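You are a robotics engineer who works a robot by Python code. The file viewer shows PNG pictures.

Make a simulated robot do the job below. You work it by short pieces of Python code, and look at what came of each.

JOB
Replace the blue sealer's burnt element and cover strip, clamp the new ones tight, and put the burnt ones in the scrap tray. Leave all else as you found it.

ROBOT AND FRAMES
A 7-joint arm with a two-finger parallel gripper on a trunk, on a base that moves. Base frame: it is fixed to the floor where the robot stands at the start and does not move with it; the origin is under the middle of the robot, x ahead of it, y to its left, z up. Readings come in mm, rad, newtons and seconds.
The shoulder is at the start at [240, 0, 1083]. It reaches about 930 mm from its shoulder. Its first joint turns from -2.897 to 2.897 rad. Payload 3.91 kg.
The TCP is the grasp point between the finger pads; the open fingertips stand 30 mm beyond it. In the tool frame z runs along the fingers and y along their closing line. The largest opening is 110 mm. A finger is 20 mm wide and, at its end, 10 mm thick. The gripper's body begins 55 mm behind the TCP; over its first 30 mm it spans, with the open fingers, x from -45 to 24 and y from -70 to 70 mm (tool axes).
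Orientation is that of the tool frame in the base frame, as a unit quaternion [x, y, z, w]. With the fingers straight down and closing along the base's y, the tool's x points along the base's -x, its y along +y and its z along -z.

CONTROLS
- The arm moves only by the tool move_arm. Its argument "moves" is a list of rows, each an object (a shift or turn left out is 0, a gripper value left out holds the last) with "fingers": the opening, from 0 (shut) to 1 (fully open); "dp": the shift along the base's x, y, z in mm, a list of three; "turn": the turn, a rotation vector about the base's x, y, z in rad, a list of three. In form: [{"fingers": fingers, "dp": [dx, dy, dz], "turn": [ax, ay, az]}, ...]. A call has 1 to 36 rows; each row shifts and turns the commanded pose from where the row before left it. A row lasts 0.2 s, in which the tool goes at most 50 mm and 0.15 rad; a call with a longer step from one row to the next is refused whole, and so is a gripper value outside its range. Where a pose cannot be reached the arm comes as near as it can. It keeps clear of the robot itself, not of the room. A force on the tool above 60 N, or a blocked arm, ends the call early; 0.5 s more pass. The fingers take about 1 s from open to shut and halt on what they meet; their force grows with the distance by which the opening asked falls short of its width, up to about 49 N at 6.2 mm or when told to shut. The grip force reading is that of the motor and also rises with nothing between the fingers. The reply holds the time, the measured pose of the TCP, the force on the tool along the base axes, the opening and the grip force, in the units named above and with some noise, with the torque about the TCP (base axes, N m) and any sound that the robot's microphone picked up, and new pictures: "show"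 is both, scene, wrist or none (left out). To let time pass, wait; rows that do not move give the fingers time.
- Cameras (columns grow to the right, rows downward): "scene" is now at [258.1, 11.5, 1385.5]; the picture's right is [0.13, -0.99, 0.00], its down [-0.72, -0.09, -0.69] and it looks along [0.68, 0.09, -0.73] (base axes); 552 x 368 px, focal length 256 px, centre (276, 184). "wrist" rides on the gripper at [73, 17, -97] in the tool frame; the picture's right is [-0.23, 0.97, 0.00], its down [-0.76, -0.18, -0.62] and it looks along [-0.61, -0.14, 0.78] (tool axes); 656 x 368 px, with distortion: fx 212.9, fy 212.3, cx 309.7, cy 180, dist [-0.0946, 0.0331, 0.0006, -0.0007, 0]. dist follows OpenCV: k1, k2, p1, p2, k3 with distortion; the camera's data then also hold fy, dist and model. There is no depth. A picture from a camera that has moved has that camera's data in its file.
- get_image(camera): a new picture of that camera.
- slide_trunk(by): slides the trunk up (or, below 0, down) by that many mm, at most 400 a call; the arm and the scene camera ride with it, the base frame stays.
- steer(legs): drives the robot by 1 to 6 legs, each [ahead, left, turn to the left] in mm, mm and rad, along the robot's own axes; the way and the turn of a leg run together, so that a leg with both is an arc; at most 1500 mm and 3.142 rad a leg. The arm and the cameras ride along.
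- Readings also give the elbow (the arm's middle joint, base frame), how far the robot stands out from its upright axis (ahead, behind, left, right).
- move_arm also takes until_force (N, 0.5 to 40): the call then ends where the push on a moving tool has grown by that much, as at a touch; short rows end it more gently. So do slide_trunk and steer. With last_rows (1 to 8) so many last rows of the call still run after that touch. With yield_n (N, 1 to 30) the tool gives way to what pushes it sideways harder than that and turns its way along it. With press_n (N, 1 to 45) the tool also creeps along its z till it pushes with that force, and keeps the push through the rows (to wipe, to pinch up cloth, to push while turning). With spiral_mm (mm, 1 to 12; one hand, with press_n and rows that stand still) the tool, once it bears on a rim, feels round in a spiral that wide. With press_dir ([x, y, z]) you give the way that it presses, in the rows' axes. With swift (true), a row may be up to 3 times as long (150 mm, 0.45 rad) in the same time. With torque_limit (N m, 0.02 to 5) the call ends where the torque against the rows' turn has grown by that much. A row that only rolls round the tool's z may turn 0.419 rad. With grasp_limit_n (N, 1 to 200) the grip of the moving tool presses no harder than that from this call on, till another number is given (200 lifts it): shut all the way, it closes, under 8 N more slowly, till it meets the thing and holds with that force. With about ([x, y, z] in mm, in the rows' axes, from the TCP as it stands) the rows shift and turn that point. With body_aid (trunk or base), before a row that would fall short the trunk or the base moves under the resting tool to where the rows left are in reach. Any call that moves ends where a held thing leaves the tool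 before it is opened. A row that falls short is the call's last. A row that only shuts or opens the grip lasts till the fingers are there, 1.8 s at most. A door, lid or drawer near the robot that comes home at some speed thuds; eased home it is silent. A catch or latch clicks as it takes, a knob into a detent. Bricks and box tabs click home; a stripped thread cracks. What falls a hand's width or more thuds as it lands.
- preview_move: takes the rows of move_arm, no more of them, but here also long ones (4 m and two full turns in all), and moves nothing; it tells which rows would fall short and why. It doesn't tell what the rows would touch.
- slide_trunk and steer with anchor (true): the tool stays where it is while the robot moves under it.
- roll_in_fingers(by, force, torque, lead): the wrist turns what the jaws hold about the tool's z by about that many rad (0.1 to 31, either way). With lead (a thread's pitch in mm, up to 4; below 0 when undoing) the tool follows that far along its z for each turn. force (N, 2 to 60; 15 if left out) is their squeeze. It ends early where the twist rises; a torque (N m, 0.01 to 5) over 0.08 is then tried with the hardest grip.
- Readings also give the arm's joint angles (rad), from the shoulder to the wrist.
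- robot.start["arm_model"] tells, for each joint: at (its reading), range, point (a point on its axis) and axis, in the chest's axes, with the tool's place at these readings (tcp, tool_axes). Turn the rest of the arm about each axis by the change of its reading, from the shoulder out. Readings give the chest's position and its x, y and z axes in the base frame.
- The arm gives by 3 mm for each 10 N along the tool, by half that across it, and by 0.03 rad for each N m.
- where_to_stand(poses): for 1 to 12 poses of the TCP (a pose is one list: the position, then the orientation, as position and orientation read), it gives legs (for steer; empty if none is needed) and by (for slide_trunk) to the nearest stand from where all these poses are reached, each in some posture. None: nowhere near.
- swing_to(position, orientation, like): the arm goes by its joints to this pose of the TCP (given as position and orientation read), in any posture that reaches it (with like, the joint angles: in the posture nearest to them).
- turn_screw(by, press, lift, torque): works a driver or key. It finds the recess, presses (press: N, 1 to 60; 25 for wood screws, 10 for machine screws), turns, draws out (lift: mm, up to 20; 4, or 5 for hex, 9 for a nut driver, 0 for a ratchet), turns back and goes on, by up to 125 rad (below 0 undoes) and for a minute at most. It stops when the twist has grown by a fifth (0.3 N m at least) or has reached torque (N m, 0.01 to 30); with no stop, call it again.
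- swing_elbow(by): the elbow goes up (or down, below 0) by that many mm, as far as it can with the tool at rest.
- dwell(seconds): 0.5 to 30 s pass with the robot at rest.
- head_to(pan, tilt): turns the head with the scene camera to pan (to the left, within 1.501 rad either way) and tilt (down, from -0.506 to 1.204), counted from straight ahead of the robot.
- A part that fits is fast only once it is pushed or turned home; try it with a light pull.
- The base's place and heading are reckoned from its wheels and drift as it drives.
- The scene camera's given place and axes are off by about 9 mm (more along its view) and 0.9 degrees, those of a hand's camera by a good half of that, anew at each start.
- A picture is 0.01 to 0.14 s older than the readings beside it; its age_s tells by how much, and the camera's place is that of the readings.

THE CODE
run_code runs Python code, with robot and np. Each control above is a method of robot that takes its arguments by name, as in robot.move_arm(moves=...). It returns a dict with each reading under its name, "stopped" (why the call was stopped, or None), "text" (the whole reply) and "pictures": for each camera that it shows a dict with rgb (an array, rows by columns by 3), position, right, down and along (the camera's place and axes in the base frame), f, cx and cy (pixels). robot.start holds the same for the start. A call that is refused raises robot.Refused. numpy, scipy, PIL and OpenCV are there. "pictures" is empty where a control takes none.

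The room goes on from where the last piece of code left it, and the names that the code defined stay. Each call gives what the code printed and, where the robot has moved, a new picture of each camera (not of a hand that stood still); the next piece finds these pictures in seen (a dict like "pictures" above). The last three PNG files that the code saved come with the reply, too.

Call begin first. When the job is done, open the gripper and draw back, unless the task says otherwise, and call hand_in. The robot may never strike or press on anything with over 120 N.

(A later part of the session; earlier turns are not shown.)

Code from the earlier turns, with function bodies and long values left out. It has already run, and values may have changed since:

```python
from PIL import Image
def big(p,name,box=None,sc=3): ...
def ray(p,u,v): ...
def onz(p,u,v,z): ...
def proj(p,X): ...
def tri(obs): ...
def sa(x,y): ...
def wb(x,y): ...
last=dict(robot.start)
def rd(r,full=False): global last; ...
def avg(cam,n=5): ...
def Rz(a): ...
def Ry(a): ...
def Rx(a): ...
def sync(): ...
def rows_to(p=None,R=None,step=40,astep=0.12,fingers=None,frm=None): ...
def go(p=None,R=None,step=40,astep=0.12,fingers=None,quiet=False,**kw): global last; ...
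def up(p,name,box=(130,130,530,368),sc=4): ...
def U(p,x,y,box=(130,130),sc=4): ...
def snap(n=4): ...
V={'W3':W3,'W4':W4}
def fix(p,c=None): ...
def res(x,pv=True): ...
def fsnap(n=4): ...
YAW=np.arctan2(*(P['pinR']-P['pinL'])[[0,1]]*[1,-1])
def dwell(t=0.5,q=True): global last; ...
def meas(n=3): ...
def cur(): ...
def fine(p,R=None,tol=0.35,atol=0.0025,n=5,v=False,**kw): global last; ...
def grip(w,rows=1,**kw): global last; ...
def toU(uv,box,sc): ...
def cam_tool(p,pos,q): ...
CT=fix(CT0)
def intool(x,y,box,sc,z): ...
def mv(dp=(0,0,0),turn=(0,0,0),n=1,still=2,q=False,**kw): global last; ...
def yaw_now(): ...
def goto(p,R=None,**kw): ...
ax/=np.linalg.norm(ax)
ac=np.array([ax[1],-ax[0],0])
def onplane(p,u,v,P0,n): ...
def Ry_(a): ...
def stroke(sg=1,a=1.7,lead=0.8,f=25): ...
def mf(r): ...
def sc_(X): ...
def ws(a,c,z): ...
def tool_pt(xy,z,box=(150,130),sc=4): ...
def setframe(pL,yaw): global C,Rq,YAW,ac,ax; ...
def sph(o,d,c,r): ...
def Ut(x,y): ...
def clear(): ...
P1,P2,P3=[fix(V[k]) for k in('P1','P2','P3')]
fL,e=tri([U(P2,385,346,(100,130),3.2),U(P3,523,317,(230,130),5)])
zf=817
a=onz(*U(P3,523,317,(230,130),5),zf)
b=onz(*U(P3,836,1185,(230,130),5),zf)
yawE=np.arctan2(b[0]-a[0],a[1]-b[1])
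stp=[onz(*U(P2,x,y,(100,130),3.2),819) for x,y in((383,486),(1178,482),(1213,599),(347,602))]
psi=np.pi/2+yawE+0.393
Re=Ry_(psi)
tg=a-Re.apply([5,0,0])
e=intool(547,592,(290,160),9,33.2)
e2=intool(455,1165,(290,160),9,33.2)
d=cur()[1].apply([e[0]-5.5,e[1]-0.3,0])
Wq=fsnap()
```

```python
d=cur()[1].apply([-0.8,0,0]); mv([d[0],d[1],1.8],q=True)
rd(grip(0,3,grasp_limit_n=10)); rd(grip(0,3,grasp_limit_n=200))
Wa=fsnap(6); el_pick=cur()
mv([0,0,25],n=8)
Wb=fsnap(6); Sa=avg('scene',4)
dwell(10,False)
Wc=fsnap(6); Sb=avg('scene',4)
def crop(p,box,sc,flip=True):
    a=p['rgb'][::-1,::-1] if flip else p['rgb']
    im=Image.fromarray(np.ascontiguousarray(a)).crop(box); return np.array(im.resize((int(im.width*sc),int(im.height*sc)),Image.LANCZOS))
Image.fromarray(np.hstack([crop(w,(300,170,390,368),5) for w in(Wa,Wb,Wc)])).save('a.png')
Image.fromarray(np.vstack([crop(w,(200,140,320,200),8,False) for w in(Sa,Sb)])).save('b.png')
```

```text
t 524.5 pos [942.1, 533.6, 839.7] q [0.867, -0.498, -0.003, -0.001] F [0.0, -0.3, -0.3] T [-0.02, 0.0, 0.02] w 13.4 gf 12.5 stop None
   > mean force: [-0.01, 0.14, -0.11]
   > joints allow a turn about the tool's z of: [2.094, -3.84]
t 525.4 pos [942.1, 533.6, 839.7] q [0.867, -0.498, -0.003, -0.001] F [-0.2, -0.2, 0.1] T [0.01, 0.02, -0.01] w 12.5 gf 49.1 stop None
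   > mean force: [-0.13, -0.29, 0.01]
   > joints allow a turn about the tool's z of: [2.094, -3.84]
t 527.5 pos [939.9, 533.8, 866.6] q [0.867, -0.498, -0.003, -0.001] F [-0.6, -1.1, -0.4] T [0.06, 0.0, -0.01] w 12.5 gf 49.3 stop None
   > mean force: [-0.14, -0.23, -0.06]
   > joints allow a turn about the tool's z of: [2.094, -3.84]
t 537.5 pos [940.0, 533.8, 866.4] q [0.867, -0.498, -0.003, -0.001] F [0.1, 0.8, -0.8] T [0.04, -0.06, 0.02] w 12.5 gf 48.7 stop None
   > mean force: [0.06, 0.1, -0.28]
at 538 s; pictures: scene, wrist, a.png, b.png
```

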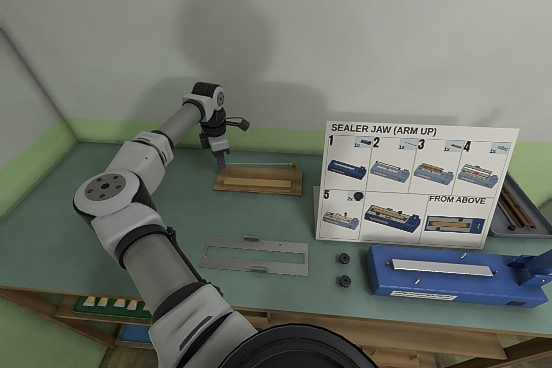

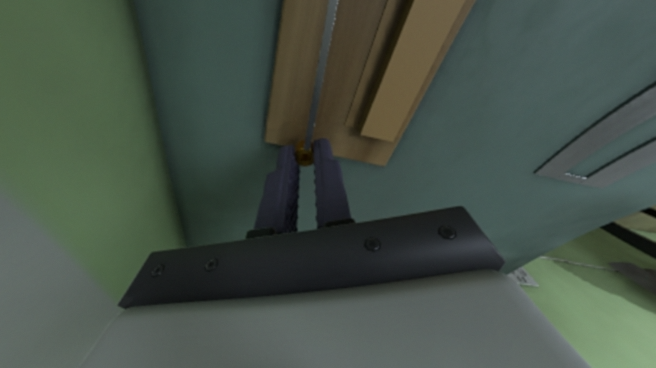

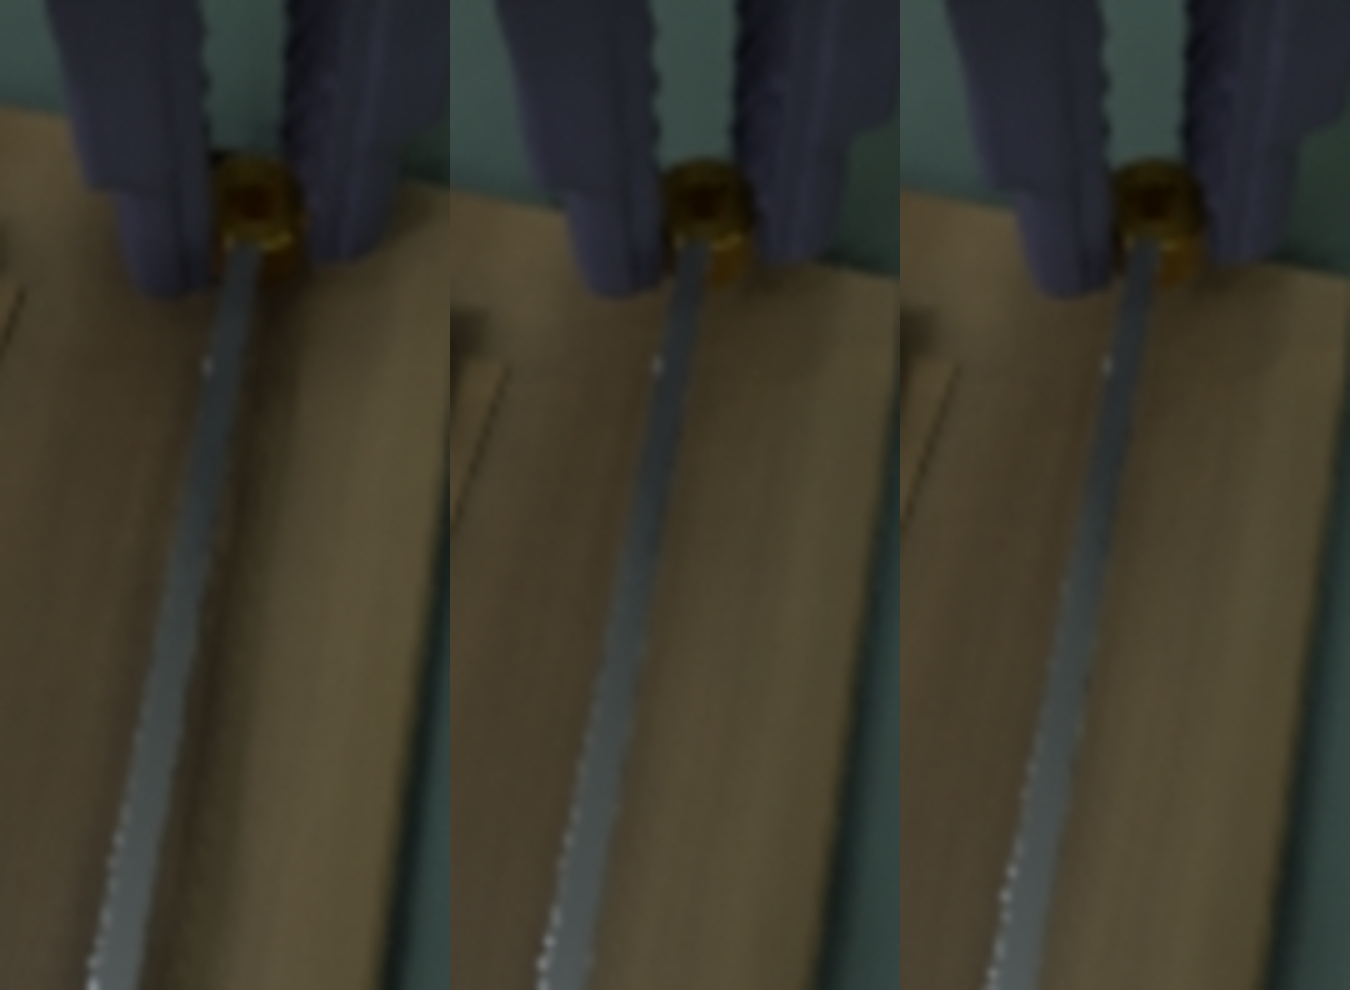

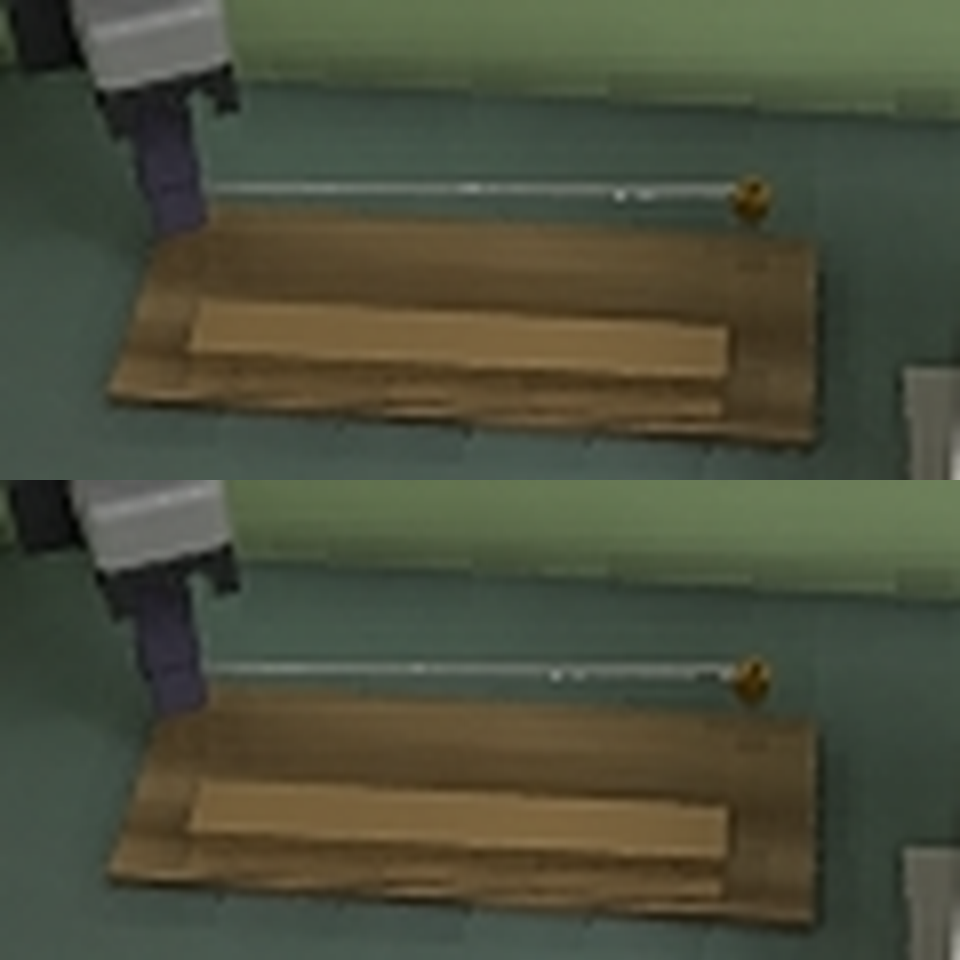

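```python
print('pins from scene',onz(Sb,385,263,868),onz(Sb,499,271,868))
sync(); go([930,533,935],step=15,quiet=True)
Re=Ry_(np.pi/2+0.06+0.393)
go([680,480,935],Re,step=20,quiet=True); print(last['joint angles'])
go([690,330,935],step=20,quiet=True); print(last['joint angles'])
go([668,130,925],step=20,quiet=True); print(last['joint angles'],last['grip_width'])
V['Q1']=snap(6); up(V['Q1'],'a.png',(230,130,480,368),5)
Sb=avg('scene',4); big(Sb,'b.png',(340,200,552,320),7)
```

```text
pins from scene [668.07  77.57 868.  ] [ 684.69 -155.78  868.  ]
[-1.693, 1.635, 1.447, 2.206, 1.449, 1.628, 0.616]
[-1.391, 1.688, 1.44, 2.37, 1.401, 1.571, 0.147]
[-0.782, 1.745, 1.504, 2.384, 1.41, 1.487, -0.466] 12.5
at 547 s; pictures: scene, wrist, a.png, b.png
```

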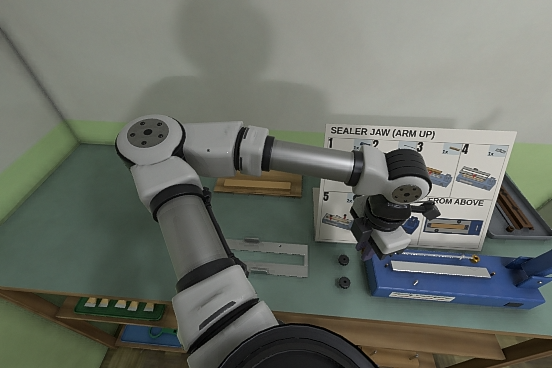

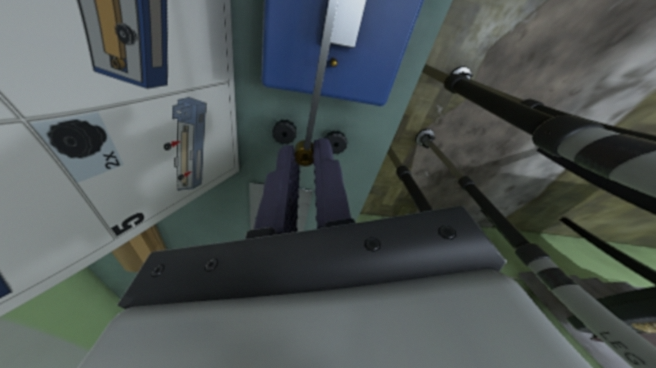

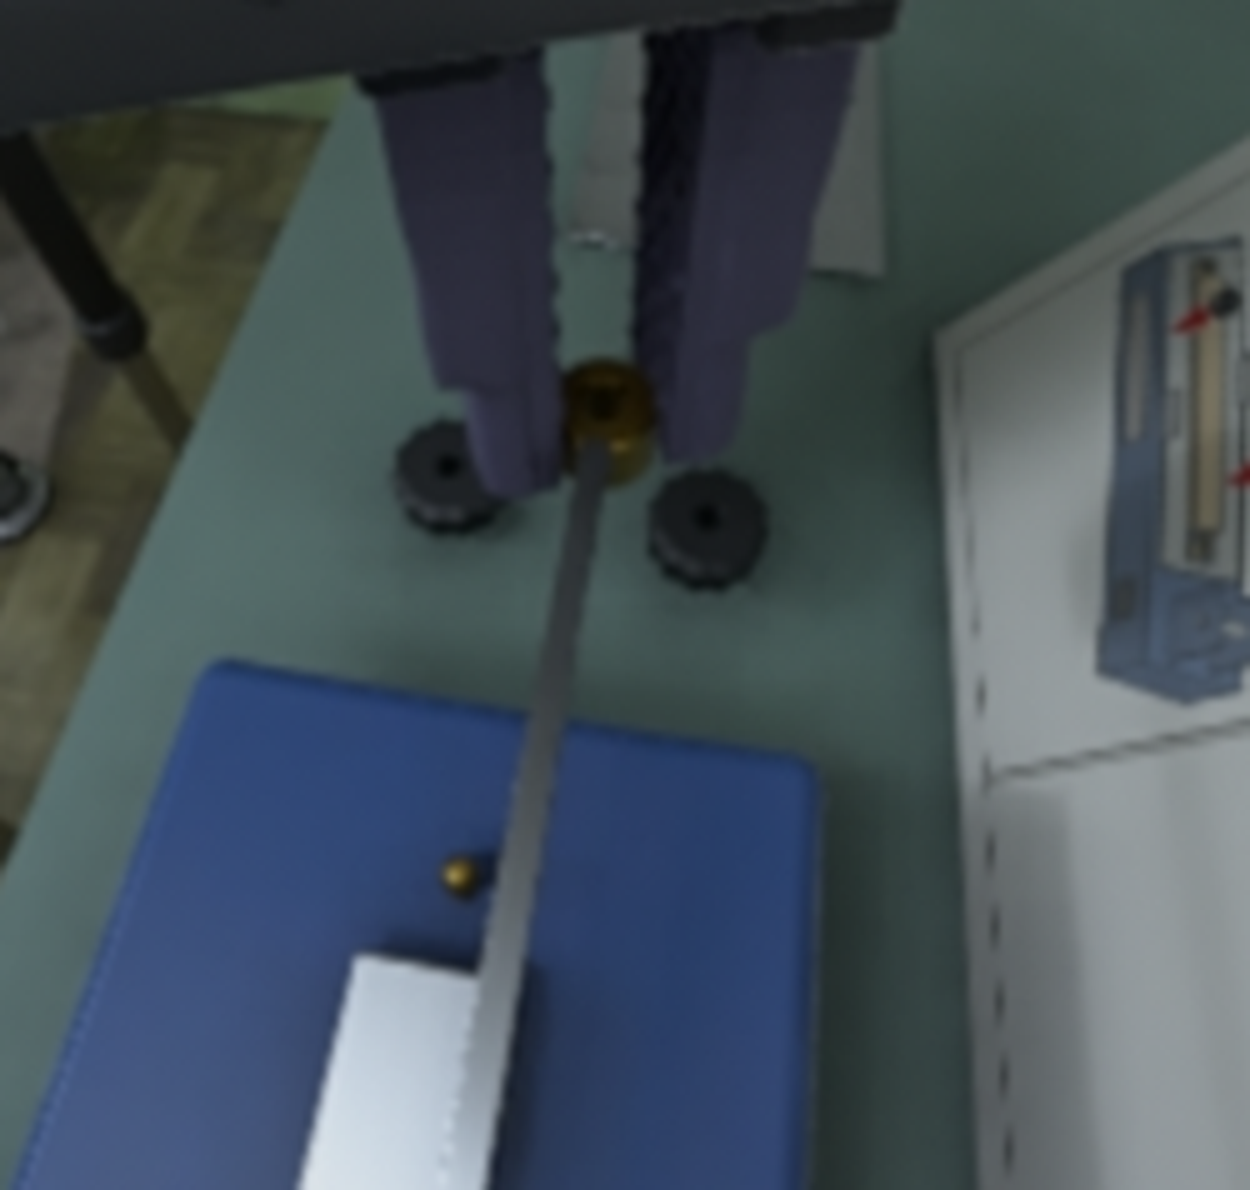

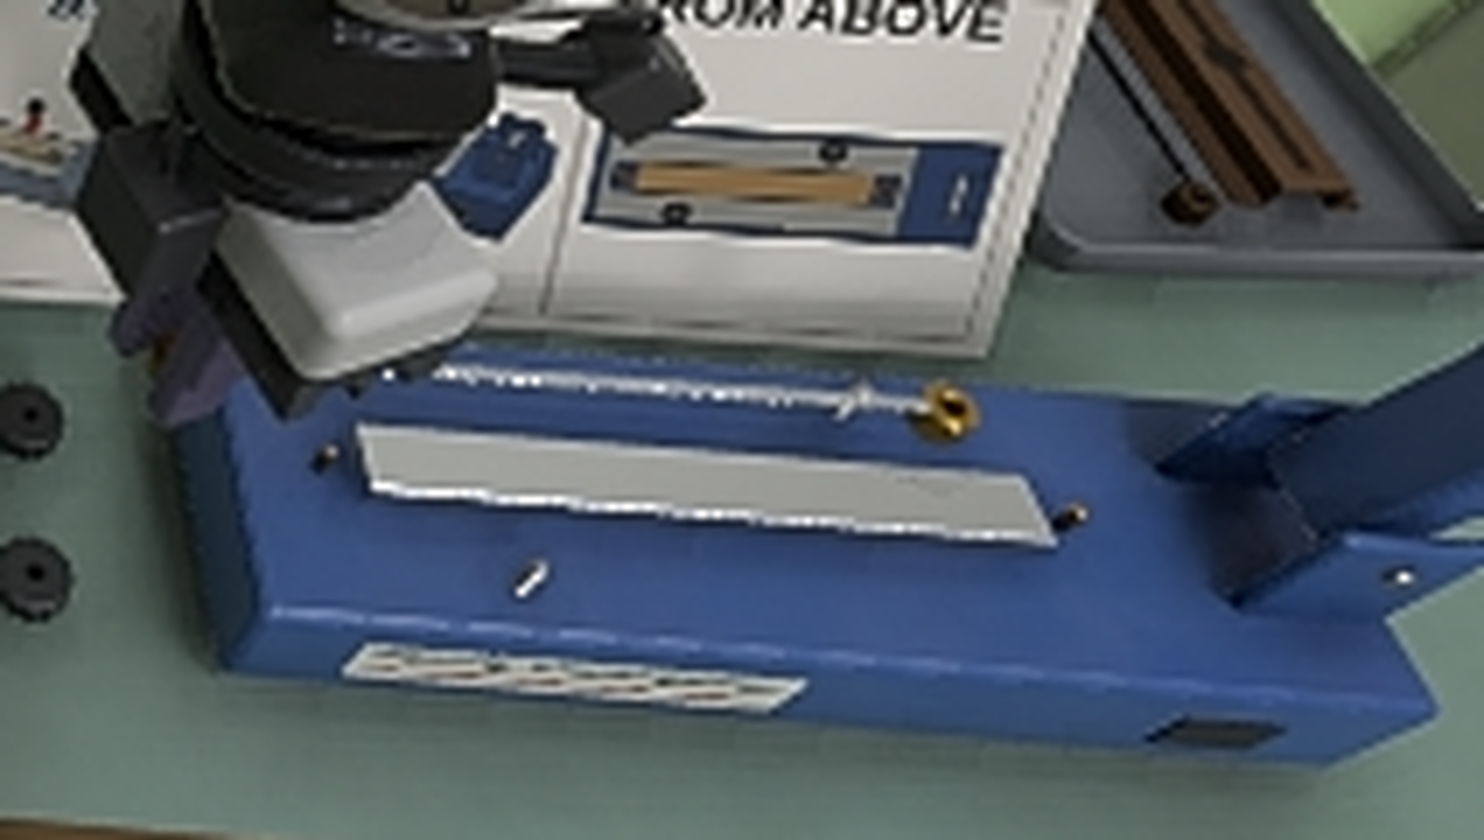

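```python
from scipy.ndimage import map_coordinates, gaussian_filter1d
def rect(p,cam,o,ang,z,srange,trange,res=0.25):
    S=np.arange(srange[0],srange[1],res); T_=np.arange(trange[0],trange[1],res)
    ds=np.array([np.cos(ang),np.sin(ang)]); dt=np.array([-np.sin(ang),np.cos(ang)])
    G=np.array(o[:2])+S[:,None,None]*ds+T_[None,:,None]*dt
    X=np.concatenate([G,np.full(G.shape[:2]+(1,),z)],2).reshape(-1,3)
    uv=proj(cam,X)
    im=np.stack([map_coordinates(p['rgb'][:,:,k].astype(float),[uv[:,1]-.5,uv[:,0]-.5],order=3,mode='constant').reshape(len(S),len(T_)) for k in range(3)],2)
    return im,S,T_
def edge(prof,T_,lo,hi,sign):
    g=gaussian_filter1d(prof,2,order=1)*sign; m=(T_>lo)&(T_<hi); i=np.where(m)[0][np.argmax(g[m])]
    j=slice(max(i-4,0),i+5); w=np.clip(g[j]-0.4*g[i],0,None); return float((w*T_[j]).sum()/w.sum())
zE=21.5
fe=intool(605,403,(230,130),5,zE); print('ferrule',fe)
angE=0.393
im,S,T_=rect(Wc,CT,fe,angE,zE,(-10,85),(-12,12))
pts=[]
for s0 in range(14,76,6):
    pr=im[(S>s0)&(S<s0+6)].mean(0); pr=pr[:,2]-0.5*pr[:,0]
    a_,b_=edge(pr,T_,-5,0,1),edge(pr,T_,0,5,-1); pts.append((s0+3,(a_+b_)/2,b_-a_))
pts=np.array(pts); print(pts); k=np.polyfit(pts[:,0],pts[:,1],1); print(k)
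angE+=k[0]; fe=fe+k[1]*np.array([-np.sin(angE),np.cos(angE),0]); print(angE,fe)
Q1=fix(V['Q1']); pL=onz(*U(Q1,458,874,(230,130),5),868.3); print('pinL',pL)
pRs=onz(Sb,340+1075/7,200+515/7,868); pLs=onz(Sb,340+328/7,200+457/7,868); print(pLs,pRs,np.arctan2(pRs[0]-pLs[0],pLs[1]-pRs[1]))
print('body edge',[onz(*U(Q1,x,y,(230,130),5),858) for x,y in((818,790),(803,1180))])
```

```text
ferrule [ 4.43  0.57 21.5 ]
[[17.    0.28  4.  ]
 [23.    0.59  4.28]
 [29.    0.37  4.13]
 [35.    0.46  3.97]
 [41.    0.45  3.81]
 [47.    0.46  4.24]
 [53.    0.42  4.13]
 [59.    0.46  4.09]
 [65.    0.54  4.2 ]
 [71.    0.55  4.19]
 [77.    0.67  4.35]]
[0.   0.32]
0.3964262790898151 [ 4.31  0.87 21.5 ]
pinL [662.82  71.63 868.3 ]
[667.51  71.57 868.  ] [ 681.45 -148.21  868.  ] 0.06337200611695894
body edge [array([708.96,  94.89, 858.  ]), array([711.74,  48.83, 858.  ])]
at 547 s; pictures: none, as the robot has not moved
```

```python
setframe(pL,0.062)
Re=Ry_(np.pi/2+YAW+angE)
tg=pL-Re.apply([fe[0],fe[1],0])
go([tg[0],tg[1],920],Re,step=15,quiet=True); go([tg[0],tg[1],907],step=4,quiet=True,until_force=3)
def barfit(p,zb=None,show=None):
    zb=last['position'][2]-867.5 if zb is None else zb
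    im,S,T_=rect(p,CT,fe,angE,zb,(-10,100),(-22,22))
    g=im[:,:,0]
    pts=[]
    for s0 in range(16,78,6):
        pr=g[(S>s0)&(S<s0+6)].mean(0)
        pts.append((s0+3,edge(pr,T_,-18,-6.5,1),edge(pr,T_,6.5,18,-1)))
    pts=np.array(pts); mid=(pts[:,1]+pts[:,2])/2; k=np.polyfit(pts[:,0],mid,1); w=np.mean(pts[:,2]-pts[:,1])
    ends=[edge(g[:,(T_>k[1]+a)&(T_<k[1]+b)].mean(1),S,3,22,1) for a,b in((-9,-6),(6,9))]
    if show: Image.fromarray(np.clip(im*1.4,0,255).astype(np.uint8).transpose(1,0,2)).resize((1320,528),Image.LANCZOS).save(show)
    return dict(t0=round(k[1],2),ang=round(k[0],4),tfar=round(k[1]+222*k[0],2),w=round(w,2),ends=np.round(ends,2),res=round(float(np.std(mid-np.polyval(k,pts[:,0]))),2))
Wq=snap(6); print(last['position'],barfit(Wq,show='a.png')); up(Wq,'b.png',(290,160,410,368),5)
Sb=avg('scene',4); big(Sb,'c.png',(440,240,530,300),12)
# reference: the old element's seat, same measure
im,S,T_=rect(V['ElSeat'],CT,intool(362,307,(290,160),6,24),0.0,892.1-867.5,(-10,100),(-22,22)); g=im[:,:,0]
for s0 in (20,45,70):
    pr=g[(S>s0)&(S<s0+6)].mean(0); print(s0,edge(pr,T_,-18,-6.5,1),edge(pr,T_,6.5,18,-1))
print([edge(g[:,(T_>a)&(T_<b)].mean(1),S,3,22,1) for a,b in((-9,-6),(6,9))])
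```

```text
[662.5, 74.6, 906.6] {'t0': np.float64(0.79), 'ang': np.float64(0.0111), 'tfar': np.float64(3.27), 'w': np.float64(20.93), 'ends': array([12.2 , 12.32]), 'res': 0.02}
20 -10.46082899895293 10.74189789666066
45 -10.329782945279971 10.794827384351674
70 -10.164834443051184 10.80138556089275
[11.576167938477331, 11.435133146275163]
at 549 s; pictures: scene, wrist, a.png, b.png, c.png
```

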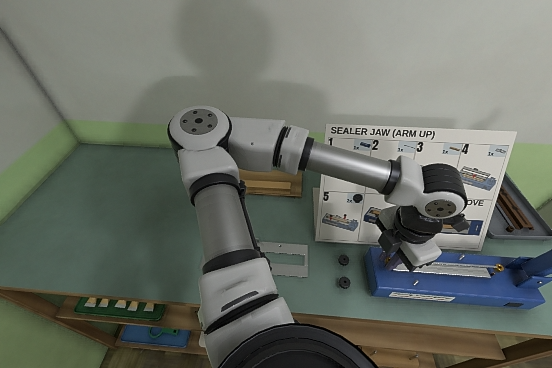

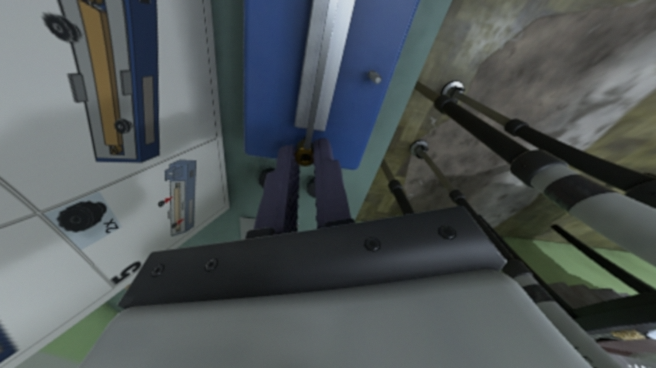

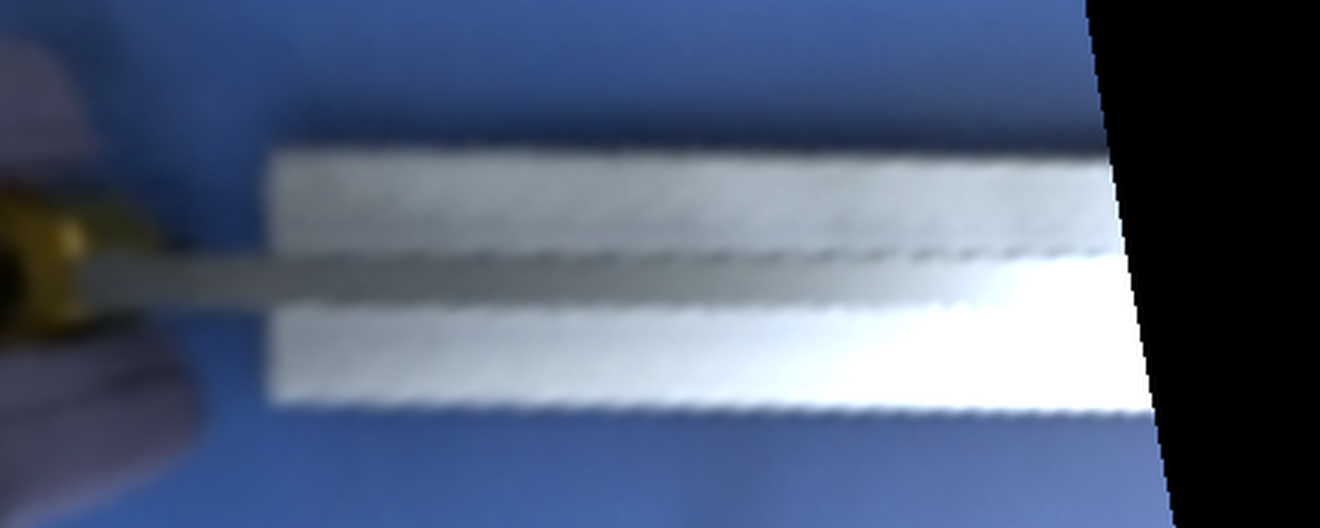

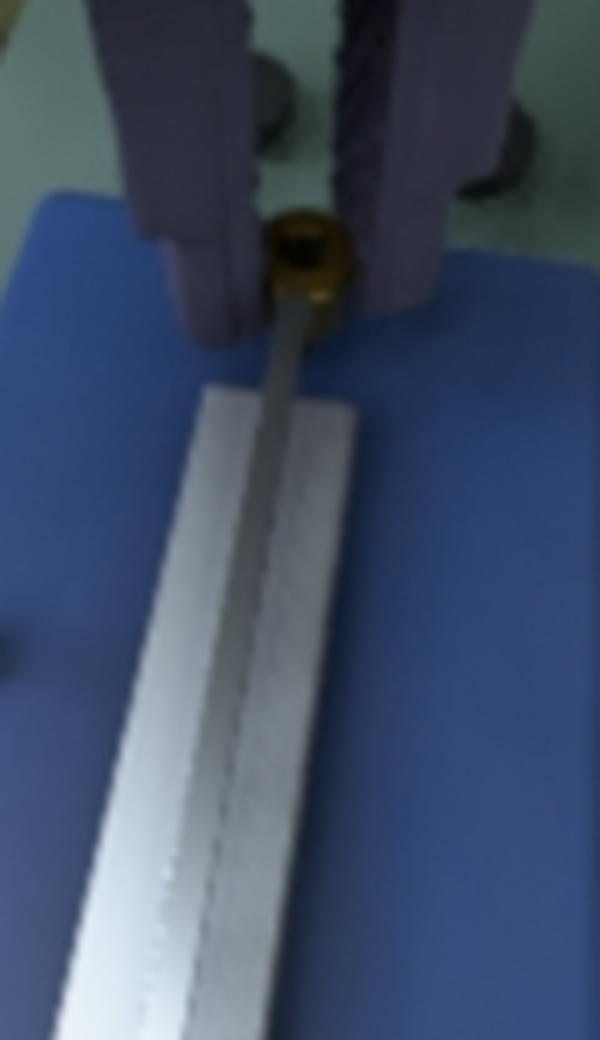

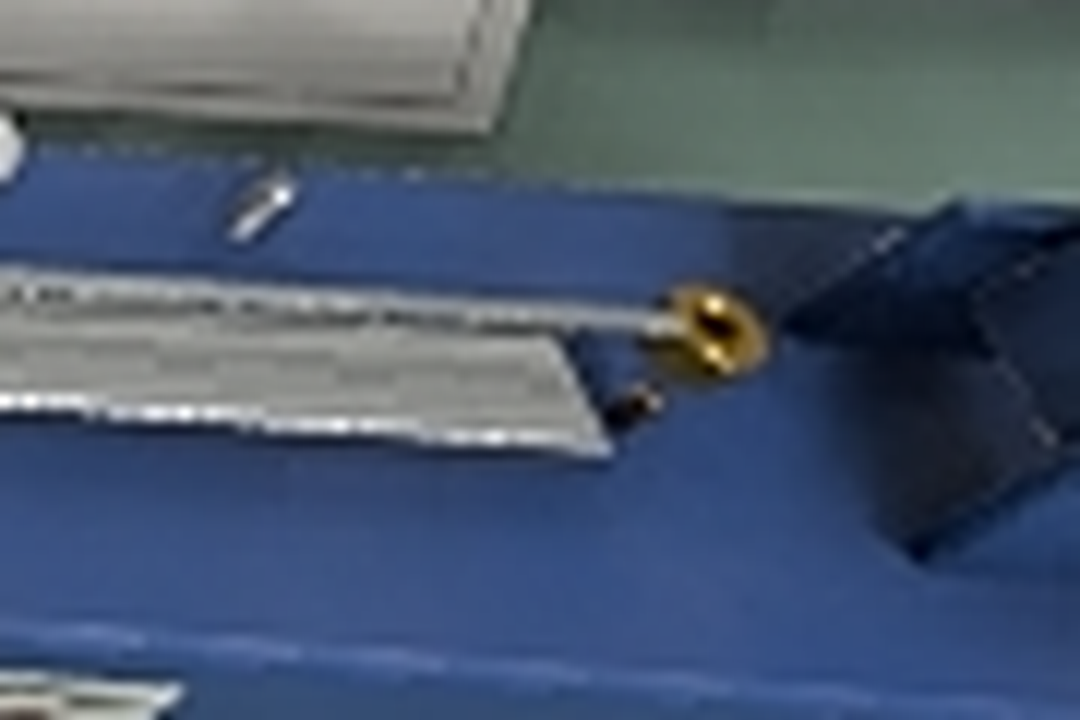

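```python
print('far by scene',sc_(onz(Sb,440+716/12,240+324/12,885)),sc_(onz(Sb,440+650/12,240+401/12,868.3)))
def servo_el(dz=0,g=0.8,gy=0.9,tgt_end=11.3):
    Wq=snap(4); b=barfit(Wq); pc,Rc=cur()
    es=b['ends'].mean()-tgt_end; et=b['t0']; ea=b['ang']
    print(pc,'es %.2f et %.2f ea %.4f far %.2f w %.2f'%(es,et,ea,b['tfar'],b['w']),last['contact_force'])
    if dz is None: return es,et,ea
    v=np.array([np.cos(angE)*es-np.sin(angE)*et,np.sin(angE)*es+np.cos(angE)*et,0]); d=Rc.apply(v)*g
    if abs(es)<.25 and abs(et)<.25: d*=0
    if abs(ea)<0.0015: ea=0
    mv([d[0],d[1],dz],turn=[0,0,-ea*gy],q=True)
    return es,et,ea
for dz in(-1,-1,-1,0,0): servo_el(dz)
servo_el(None)
Sb=avg('scene',4); big(Sb,'c.png',(440,240,530,300),12)
```

```text
far by scene [-115.01   11.88  885.  ] [-110.79    5.21  868.3 ]
[662.5  74.6 906.6] es 0.95 et 0.79 ea 0.0112 far 3.27 w 20.93 [0.8, 0.3, 0.0]
[661.   74.2 905. ] es 0.09 et -0.17 ea 0.0028 far 0.45 w 20.92 [-0.4, 0.5, -0.9]
[661.5  72.8 904.4] es -0.03 et -0.10 ea 0.0026 far 0.49 w 20.95 [0.5, 0.2, -0.1]
[661.5  72.8 904.3] es -0.01 et -0.13 ea -0.0061 far -1.48 w 20.99 [1.7, 0.8, 0.0]
[662.3  74.2 902.2] es 0.64 et -0.21 ea 0.0028 far 0.41 w 20.74 [-1.1, -0.2, -0.4]
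[661.9  73.8 902.3] es -0.18 et -0.08 ea 0.0033 far 0.65 w 20.79 [0.2, 0.0, -0.4]
at 553 s; pictures: scene, wrist, c.png
```

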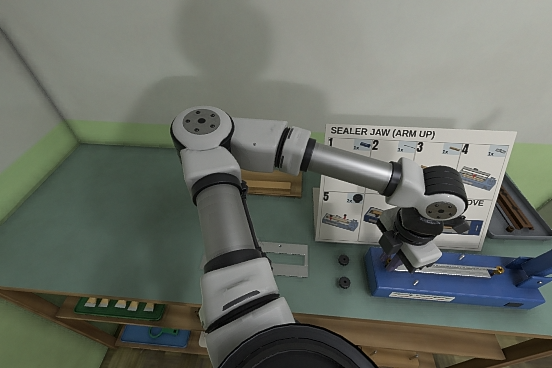

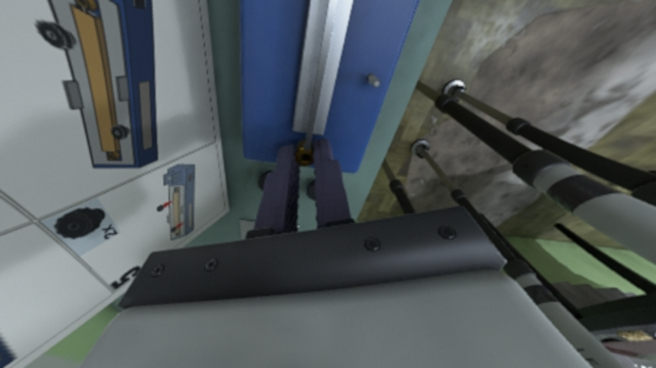

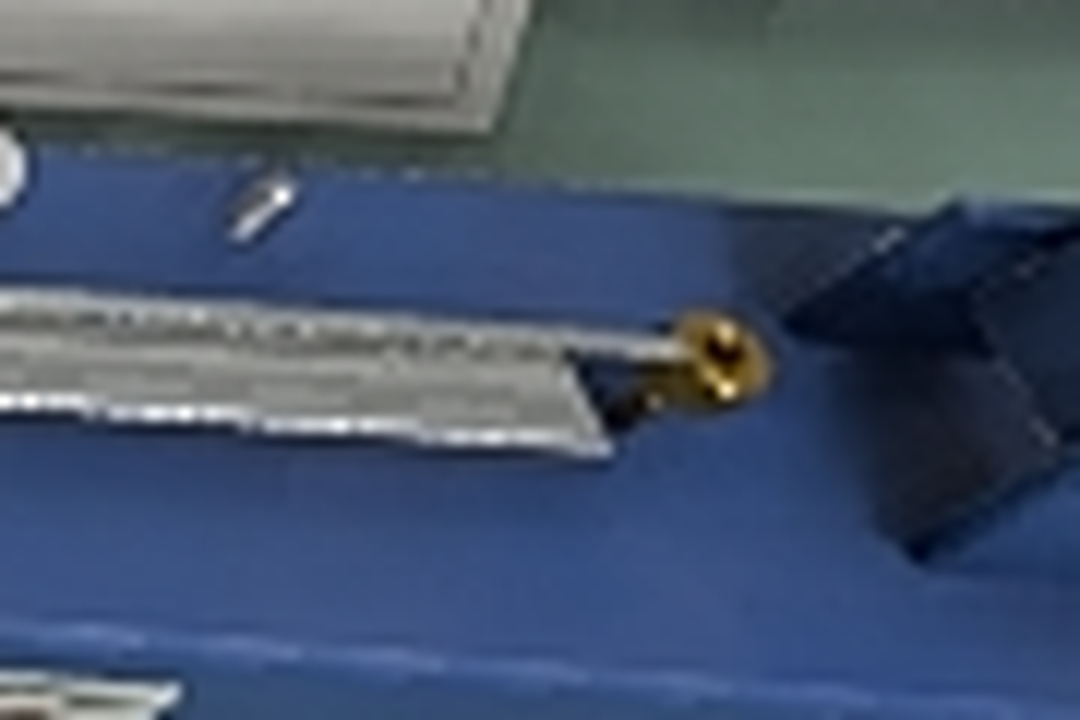

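```python
pin=onz(Sb,440+650/12,240+401/12,868.3)
for z in(878,880,882,884,886,888): print(z,sc_(onz(Sb,440+724/12,240+350/12,z))[:2]-sc_(pin)[:2])
for i in range(4):
    r=mv([0,0,-1.5],n=2,still=0,until_force=2,q=True); servo_el(None); print('   ',last['ft_torque'])
    if r['stopped']: break
Sb=avg('scene',4); big(Sb,'c.png',(440,240,530,300),12); up(snap(),'b.png',(290,160,410,368),5)
```

```text
878 [-9.3   5.65]
880 [-7.55  4.56]
882 [-5.8   3.47]
884 [-4.04  2.38]
886 [-2.29  1.29]
888 [-0.54  0.2 ]
[662.5  73.  901.6] es -0.69 et 0.10 ea 0.0030 far 0.78 w 20.91 [0.2, 0.7, 0.1]
    [0.0, -0.01, 0.06]
[661.6  72.7 899.5] es -0.21 et 0.03 ea 0.0032 far 0.73 w 20.75 [0.4, -0.2, -0.1]
    [0.02, 0.0, 0.03]
t 555.4 pos [661.5, 72.5, 899.5] q [0.848, -0.529, 0.003, -0.002] F [-0.8, 0.4, -0.2] T [-0.02, 0.01, -0.02] w 12.5 gf 48.8 stop stopped in row 2: the force on the tool changed by as much as was asked; the commanded pose now lies on the row's line, as far along as the tool got
   > joints allow a turn about the tool's z of: [3.491, -2.443]
   > stopped in row 2: the force on the tool changed by as much as was asked; the commanded pose now lies on the row's line, as far along as the tool got
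[661.5  72.5 899.5] es -0.56 et -0.03 ea 0.0033 far 0.70 w 20.88 [-0.8, 0.4, -0.2]
    [-0.02, 0.01, -0.02]
at 555 s; pictures: scene, wrist, c.png, b.png
```

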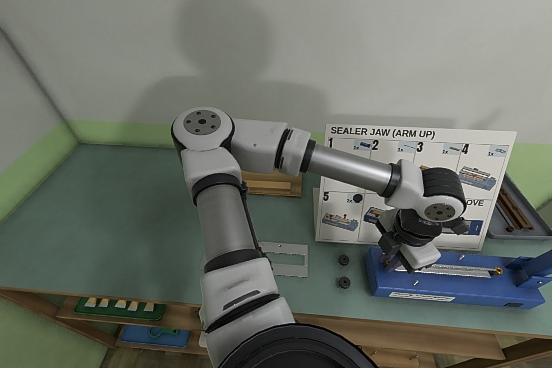

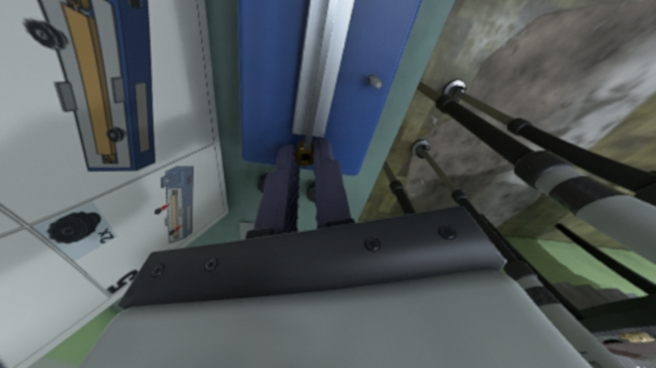

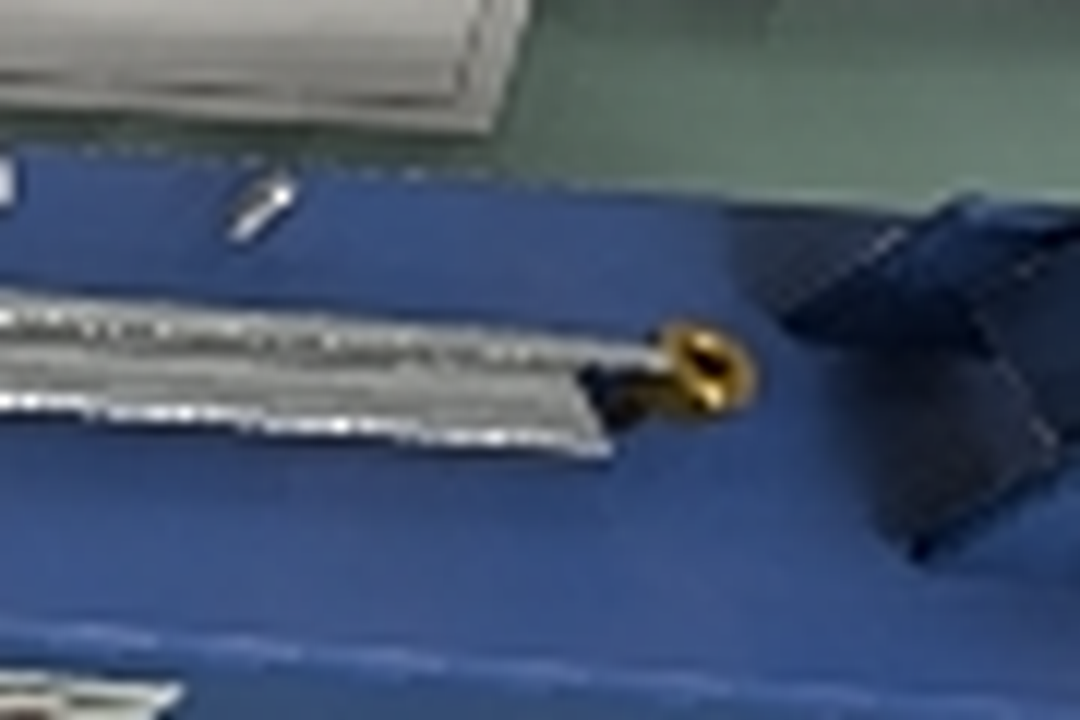

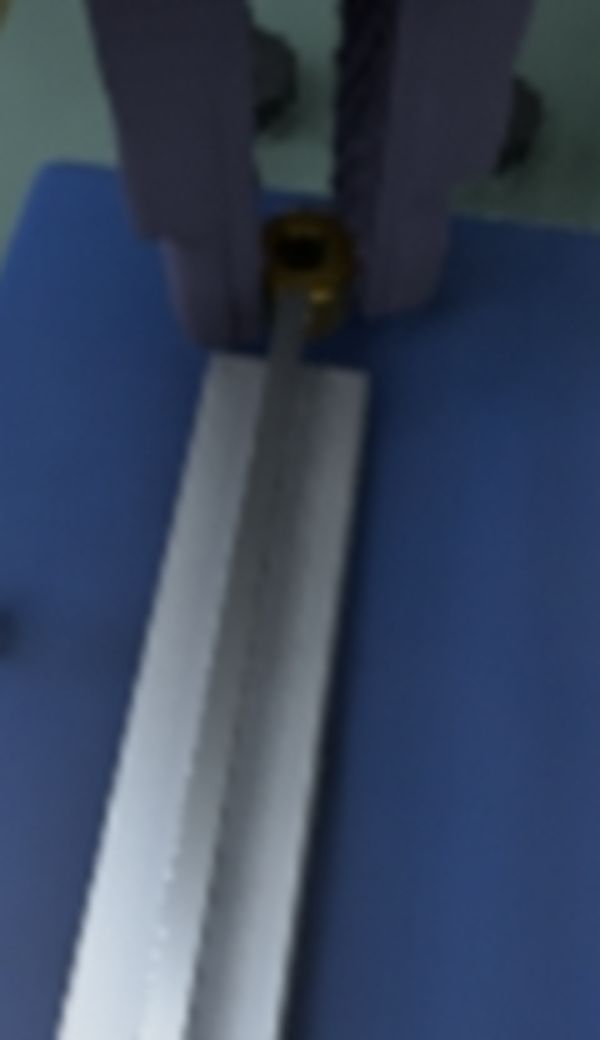

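```python
dwell(1,False)
cn=onz(Sb,440+613/12,240+455/12,867.5); cf=onz(Sb,440+556/12,240+338/12,867.5); print(sc_(cn),sc_(cf))
pin=(cn+cf)/2-11*ax; print('pin from bar',sc_(pin), toU(np.array([[0,0]]),(0,0),1)*0+(proj(Sb,[pin,pin+[0,0,-10],pin+[0,0,10]])-[440,240])*12)
for z in(876,878,880,882,884,886): print(z,sc_(onz(Sb,440+707/12,240+364/12,z))[:2]-sc_(pin)[:2])
print((cur()[1]*Re.inv()).as_rotvec(), (el_pick[1]*Ry_(psi).inv()).as_rotvec())
```

```text
t 556.4 pos [661.5, 72.5, 899.4] q [0.848, -0.529, 0.003, -0.002] F [0.2, 0.2, -0.2] T [0.03, 0.0, -0.03] w 12.5 gf 48.2 stop None
   > mean force: [-0.35, -0.12, -0.34]
[-100.24   -5.05  867.5 ] [-100.61   16.42  867.5 ]
pin from bar [-111.42    5.68  867.5 ] [[650.02 400.96]
 [615.29 425.37]
 [685.69 375.89]]
876 [-6.18  3.37]
878 [-4.44  2.29]
880 [-2.71  1.21]
882 [-0.97  0.13]
884 [ 0.76 -0.95]
886 [ 2.5  -2.03]
[ 0.   -0.01 -0.  ] [ 0.  0. -0.]
at 556 s; pictures: scene, wrist
```

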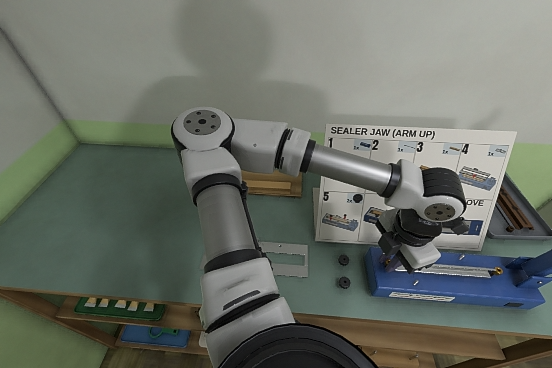

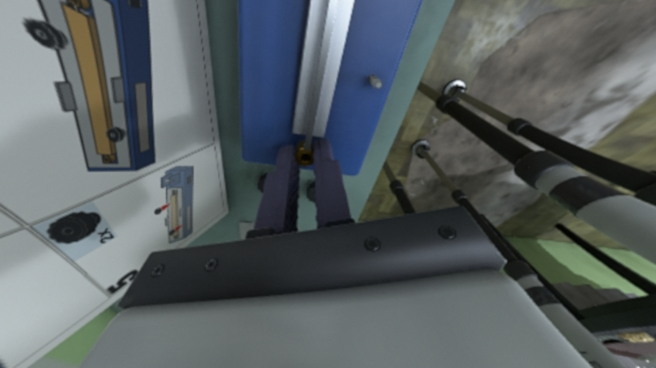

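```python
mv(0.5*ax+[0,0,0.5],turn=0.016*ac,n=2,q=True); servo_el(None)
def far():
    global Sb
    Sb=avg('scene',4); return crop(Sb,(470,250,520,285),12,False)
ims=[far()]
for i in range(5):
    r=mv([0,0,-1.5],n=2,still=3,q=True); F=mf(r); servo_el(None); print('   ',F,last['ft_torque'])
    if i in(1,4): ims.append(far())
    if F[2]>2: ims.append(far()); break
Image.fromarray(np.hstack(ims[:3])).save('a.png'); up(snap(),'b.png',(290,160,410,368),5)
```

```text
[662.   74.  898.1] es 1.15 et -0.14 ea 0.0040 far 0.75 w 20.76 [-0.4, 0.6, -0.3]
[661.5  73.7 897.2] es 1.01 et -0.15 ea 0.0044 far 0.82 w 20.78 [0.3, -1.2, -0.9]
    [ 0.19 -0.13  0.26] [0.02, 0.01, 0.02]
[661.6  73.1 895.7] es 1.22 et -0.08 ea 0.0039 far 0.79 w 20.72 [-0.1, -0.2, 0.8]
    [0.26 0.29 1.02] [0.0, 0.03, -0.01]
[661.6  73.2 895.6] es 1.27 et -0.09 ea 0.0039 far 0.77 w 20.70 [0.9, 0.6, 6.5]
    [-0.02  0.89  5.58] [-0.03, 0.03, 0.01]
at 561 s; pictures: scene, wrist, a.png, b.png
```

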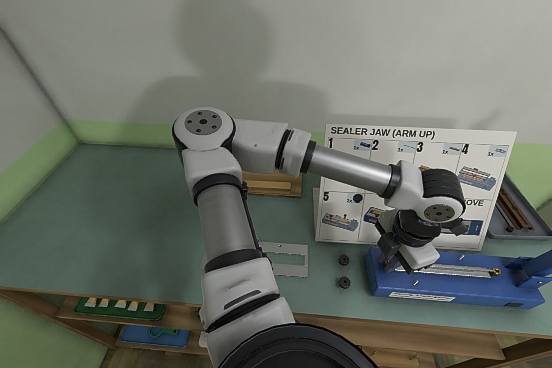

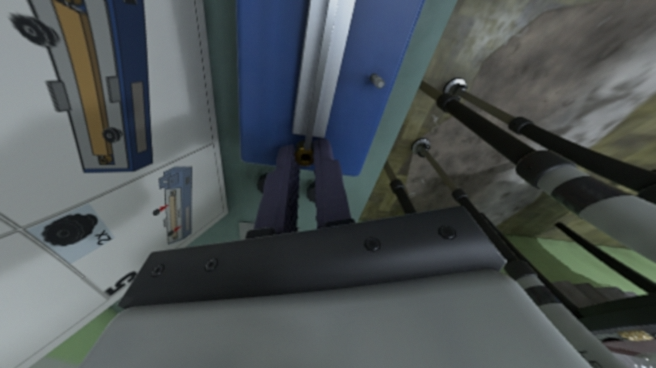

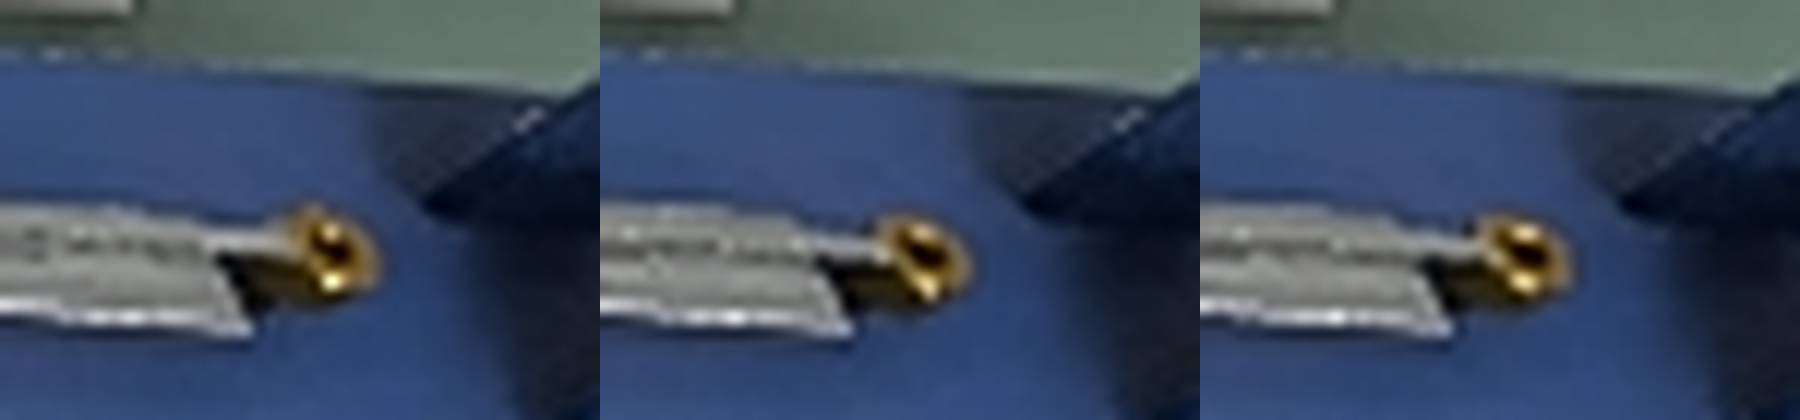

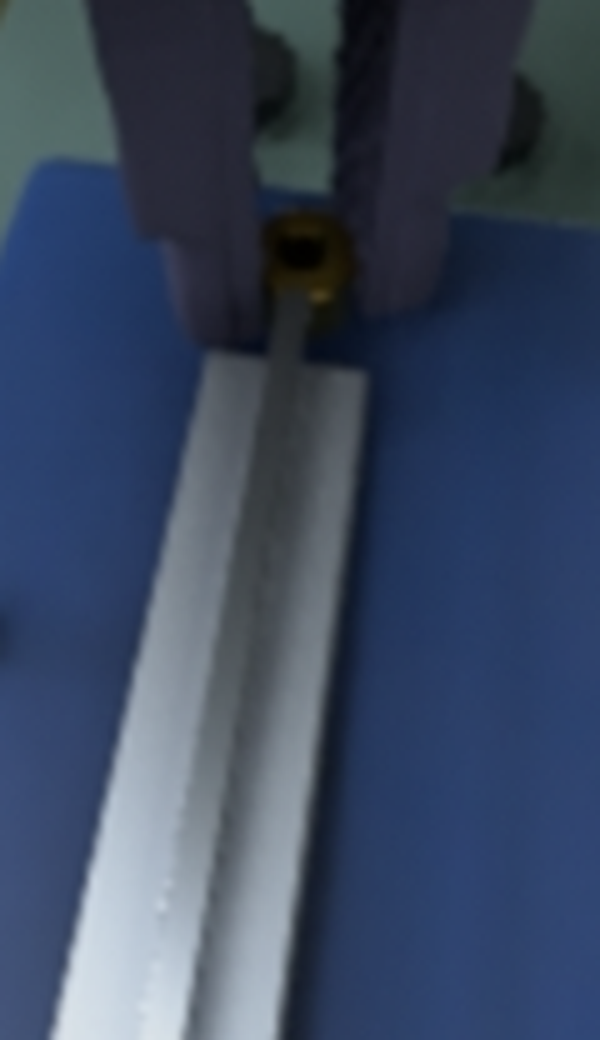

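```python
r=mv([0,0,2.0],n=2,still=3,q=True); print(mf(r)); servo_el(None)
for i in range(2):
    r=mv(0.6*ax,still=4,q=True); print('side',mf(r),last['ft_torque']); servo_el(None)
for i in range(5):
    r=mv([0,0,-1.2],n=2,still=4,q=True); F=mf(r); servo_el(None); print('   ',F,last['ft_torque'])
    if F[2]>2: break
Image.fromarray(np.hstack([far(),crop(snap(),(320,190,375,232),10)])).save('a.png')
```

```text
[-0.12  0.05  0.17]
[661.6  73.1 895.7] es 1.27 et -0.09 ea 0.0042 far 0.83 w 20.73 [0.5, 0.2, -0.7]
side [ 0.17 -0.03  0.12] [0.05, 0.04, 0.0]
[661.6  73.1 895.7] es 1.26 et -0.09 ea 0.0042 far 0.83 w 20.73 [-0.2, -0.2, 1.0]
side [-1.82 -1.71 -0.14] [-0.03, 0.08, 0.01]
[662.9  74.  896.2] es 1.54 et 0.20 ea 0.0034 far 0.95 w 20.80 [-1.9, -1.6, -0.9]
[662.2  75.5 894.9] es 1.77 et 0.12 ea 0.0033 far 0.85 w 20.76 [-0.6, 0.0, 0.4]
    [-0.49 -0.28  0.16] [0.0, 0.03, -0.04]
[660.7  74.6 892.9] es 2.17 et 0.01 ea 0.0037 far 0.82 w 20.60 [-0.9, 0.0, -0.5]
    [ 0.04 -0.06 -0.08] [0.02, 0.0, 0.0]
[662.1  75.1 893. ] es 1.68 et 0.07 ea 0.0040 far 0.96 w 20.80 [0.2, 0.0, -1.2]
    [ 0.05 -0.33 -0.65] [0.01, 0.01, -0.01]
[661.9  74.2 891.8] es 1.73 et 0.05 ea 0.0039 far 0.91 w 20.78 [0.1, -0.2, 0.1]
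    [ 0.26 -0.08 -0.08] [0.01, -0.02, 0.0]
[662.3  74.1 889.3] es 1.89 et 0.05 ea 0.0034 far 0.81 w 20.71 [0.1, 0.2, -0.9]
    [-0.1   0.03 -0.33] [-0.01, 0.03, -0.03]
at 570 s; pictures: scene, wrist, a.png
```

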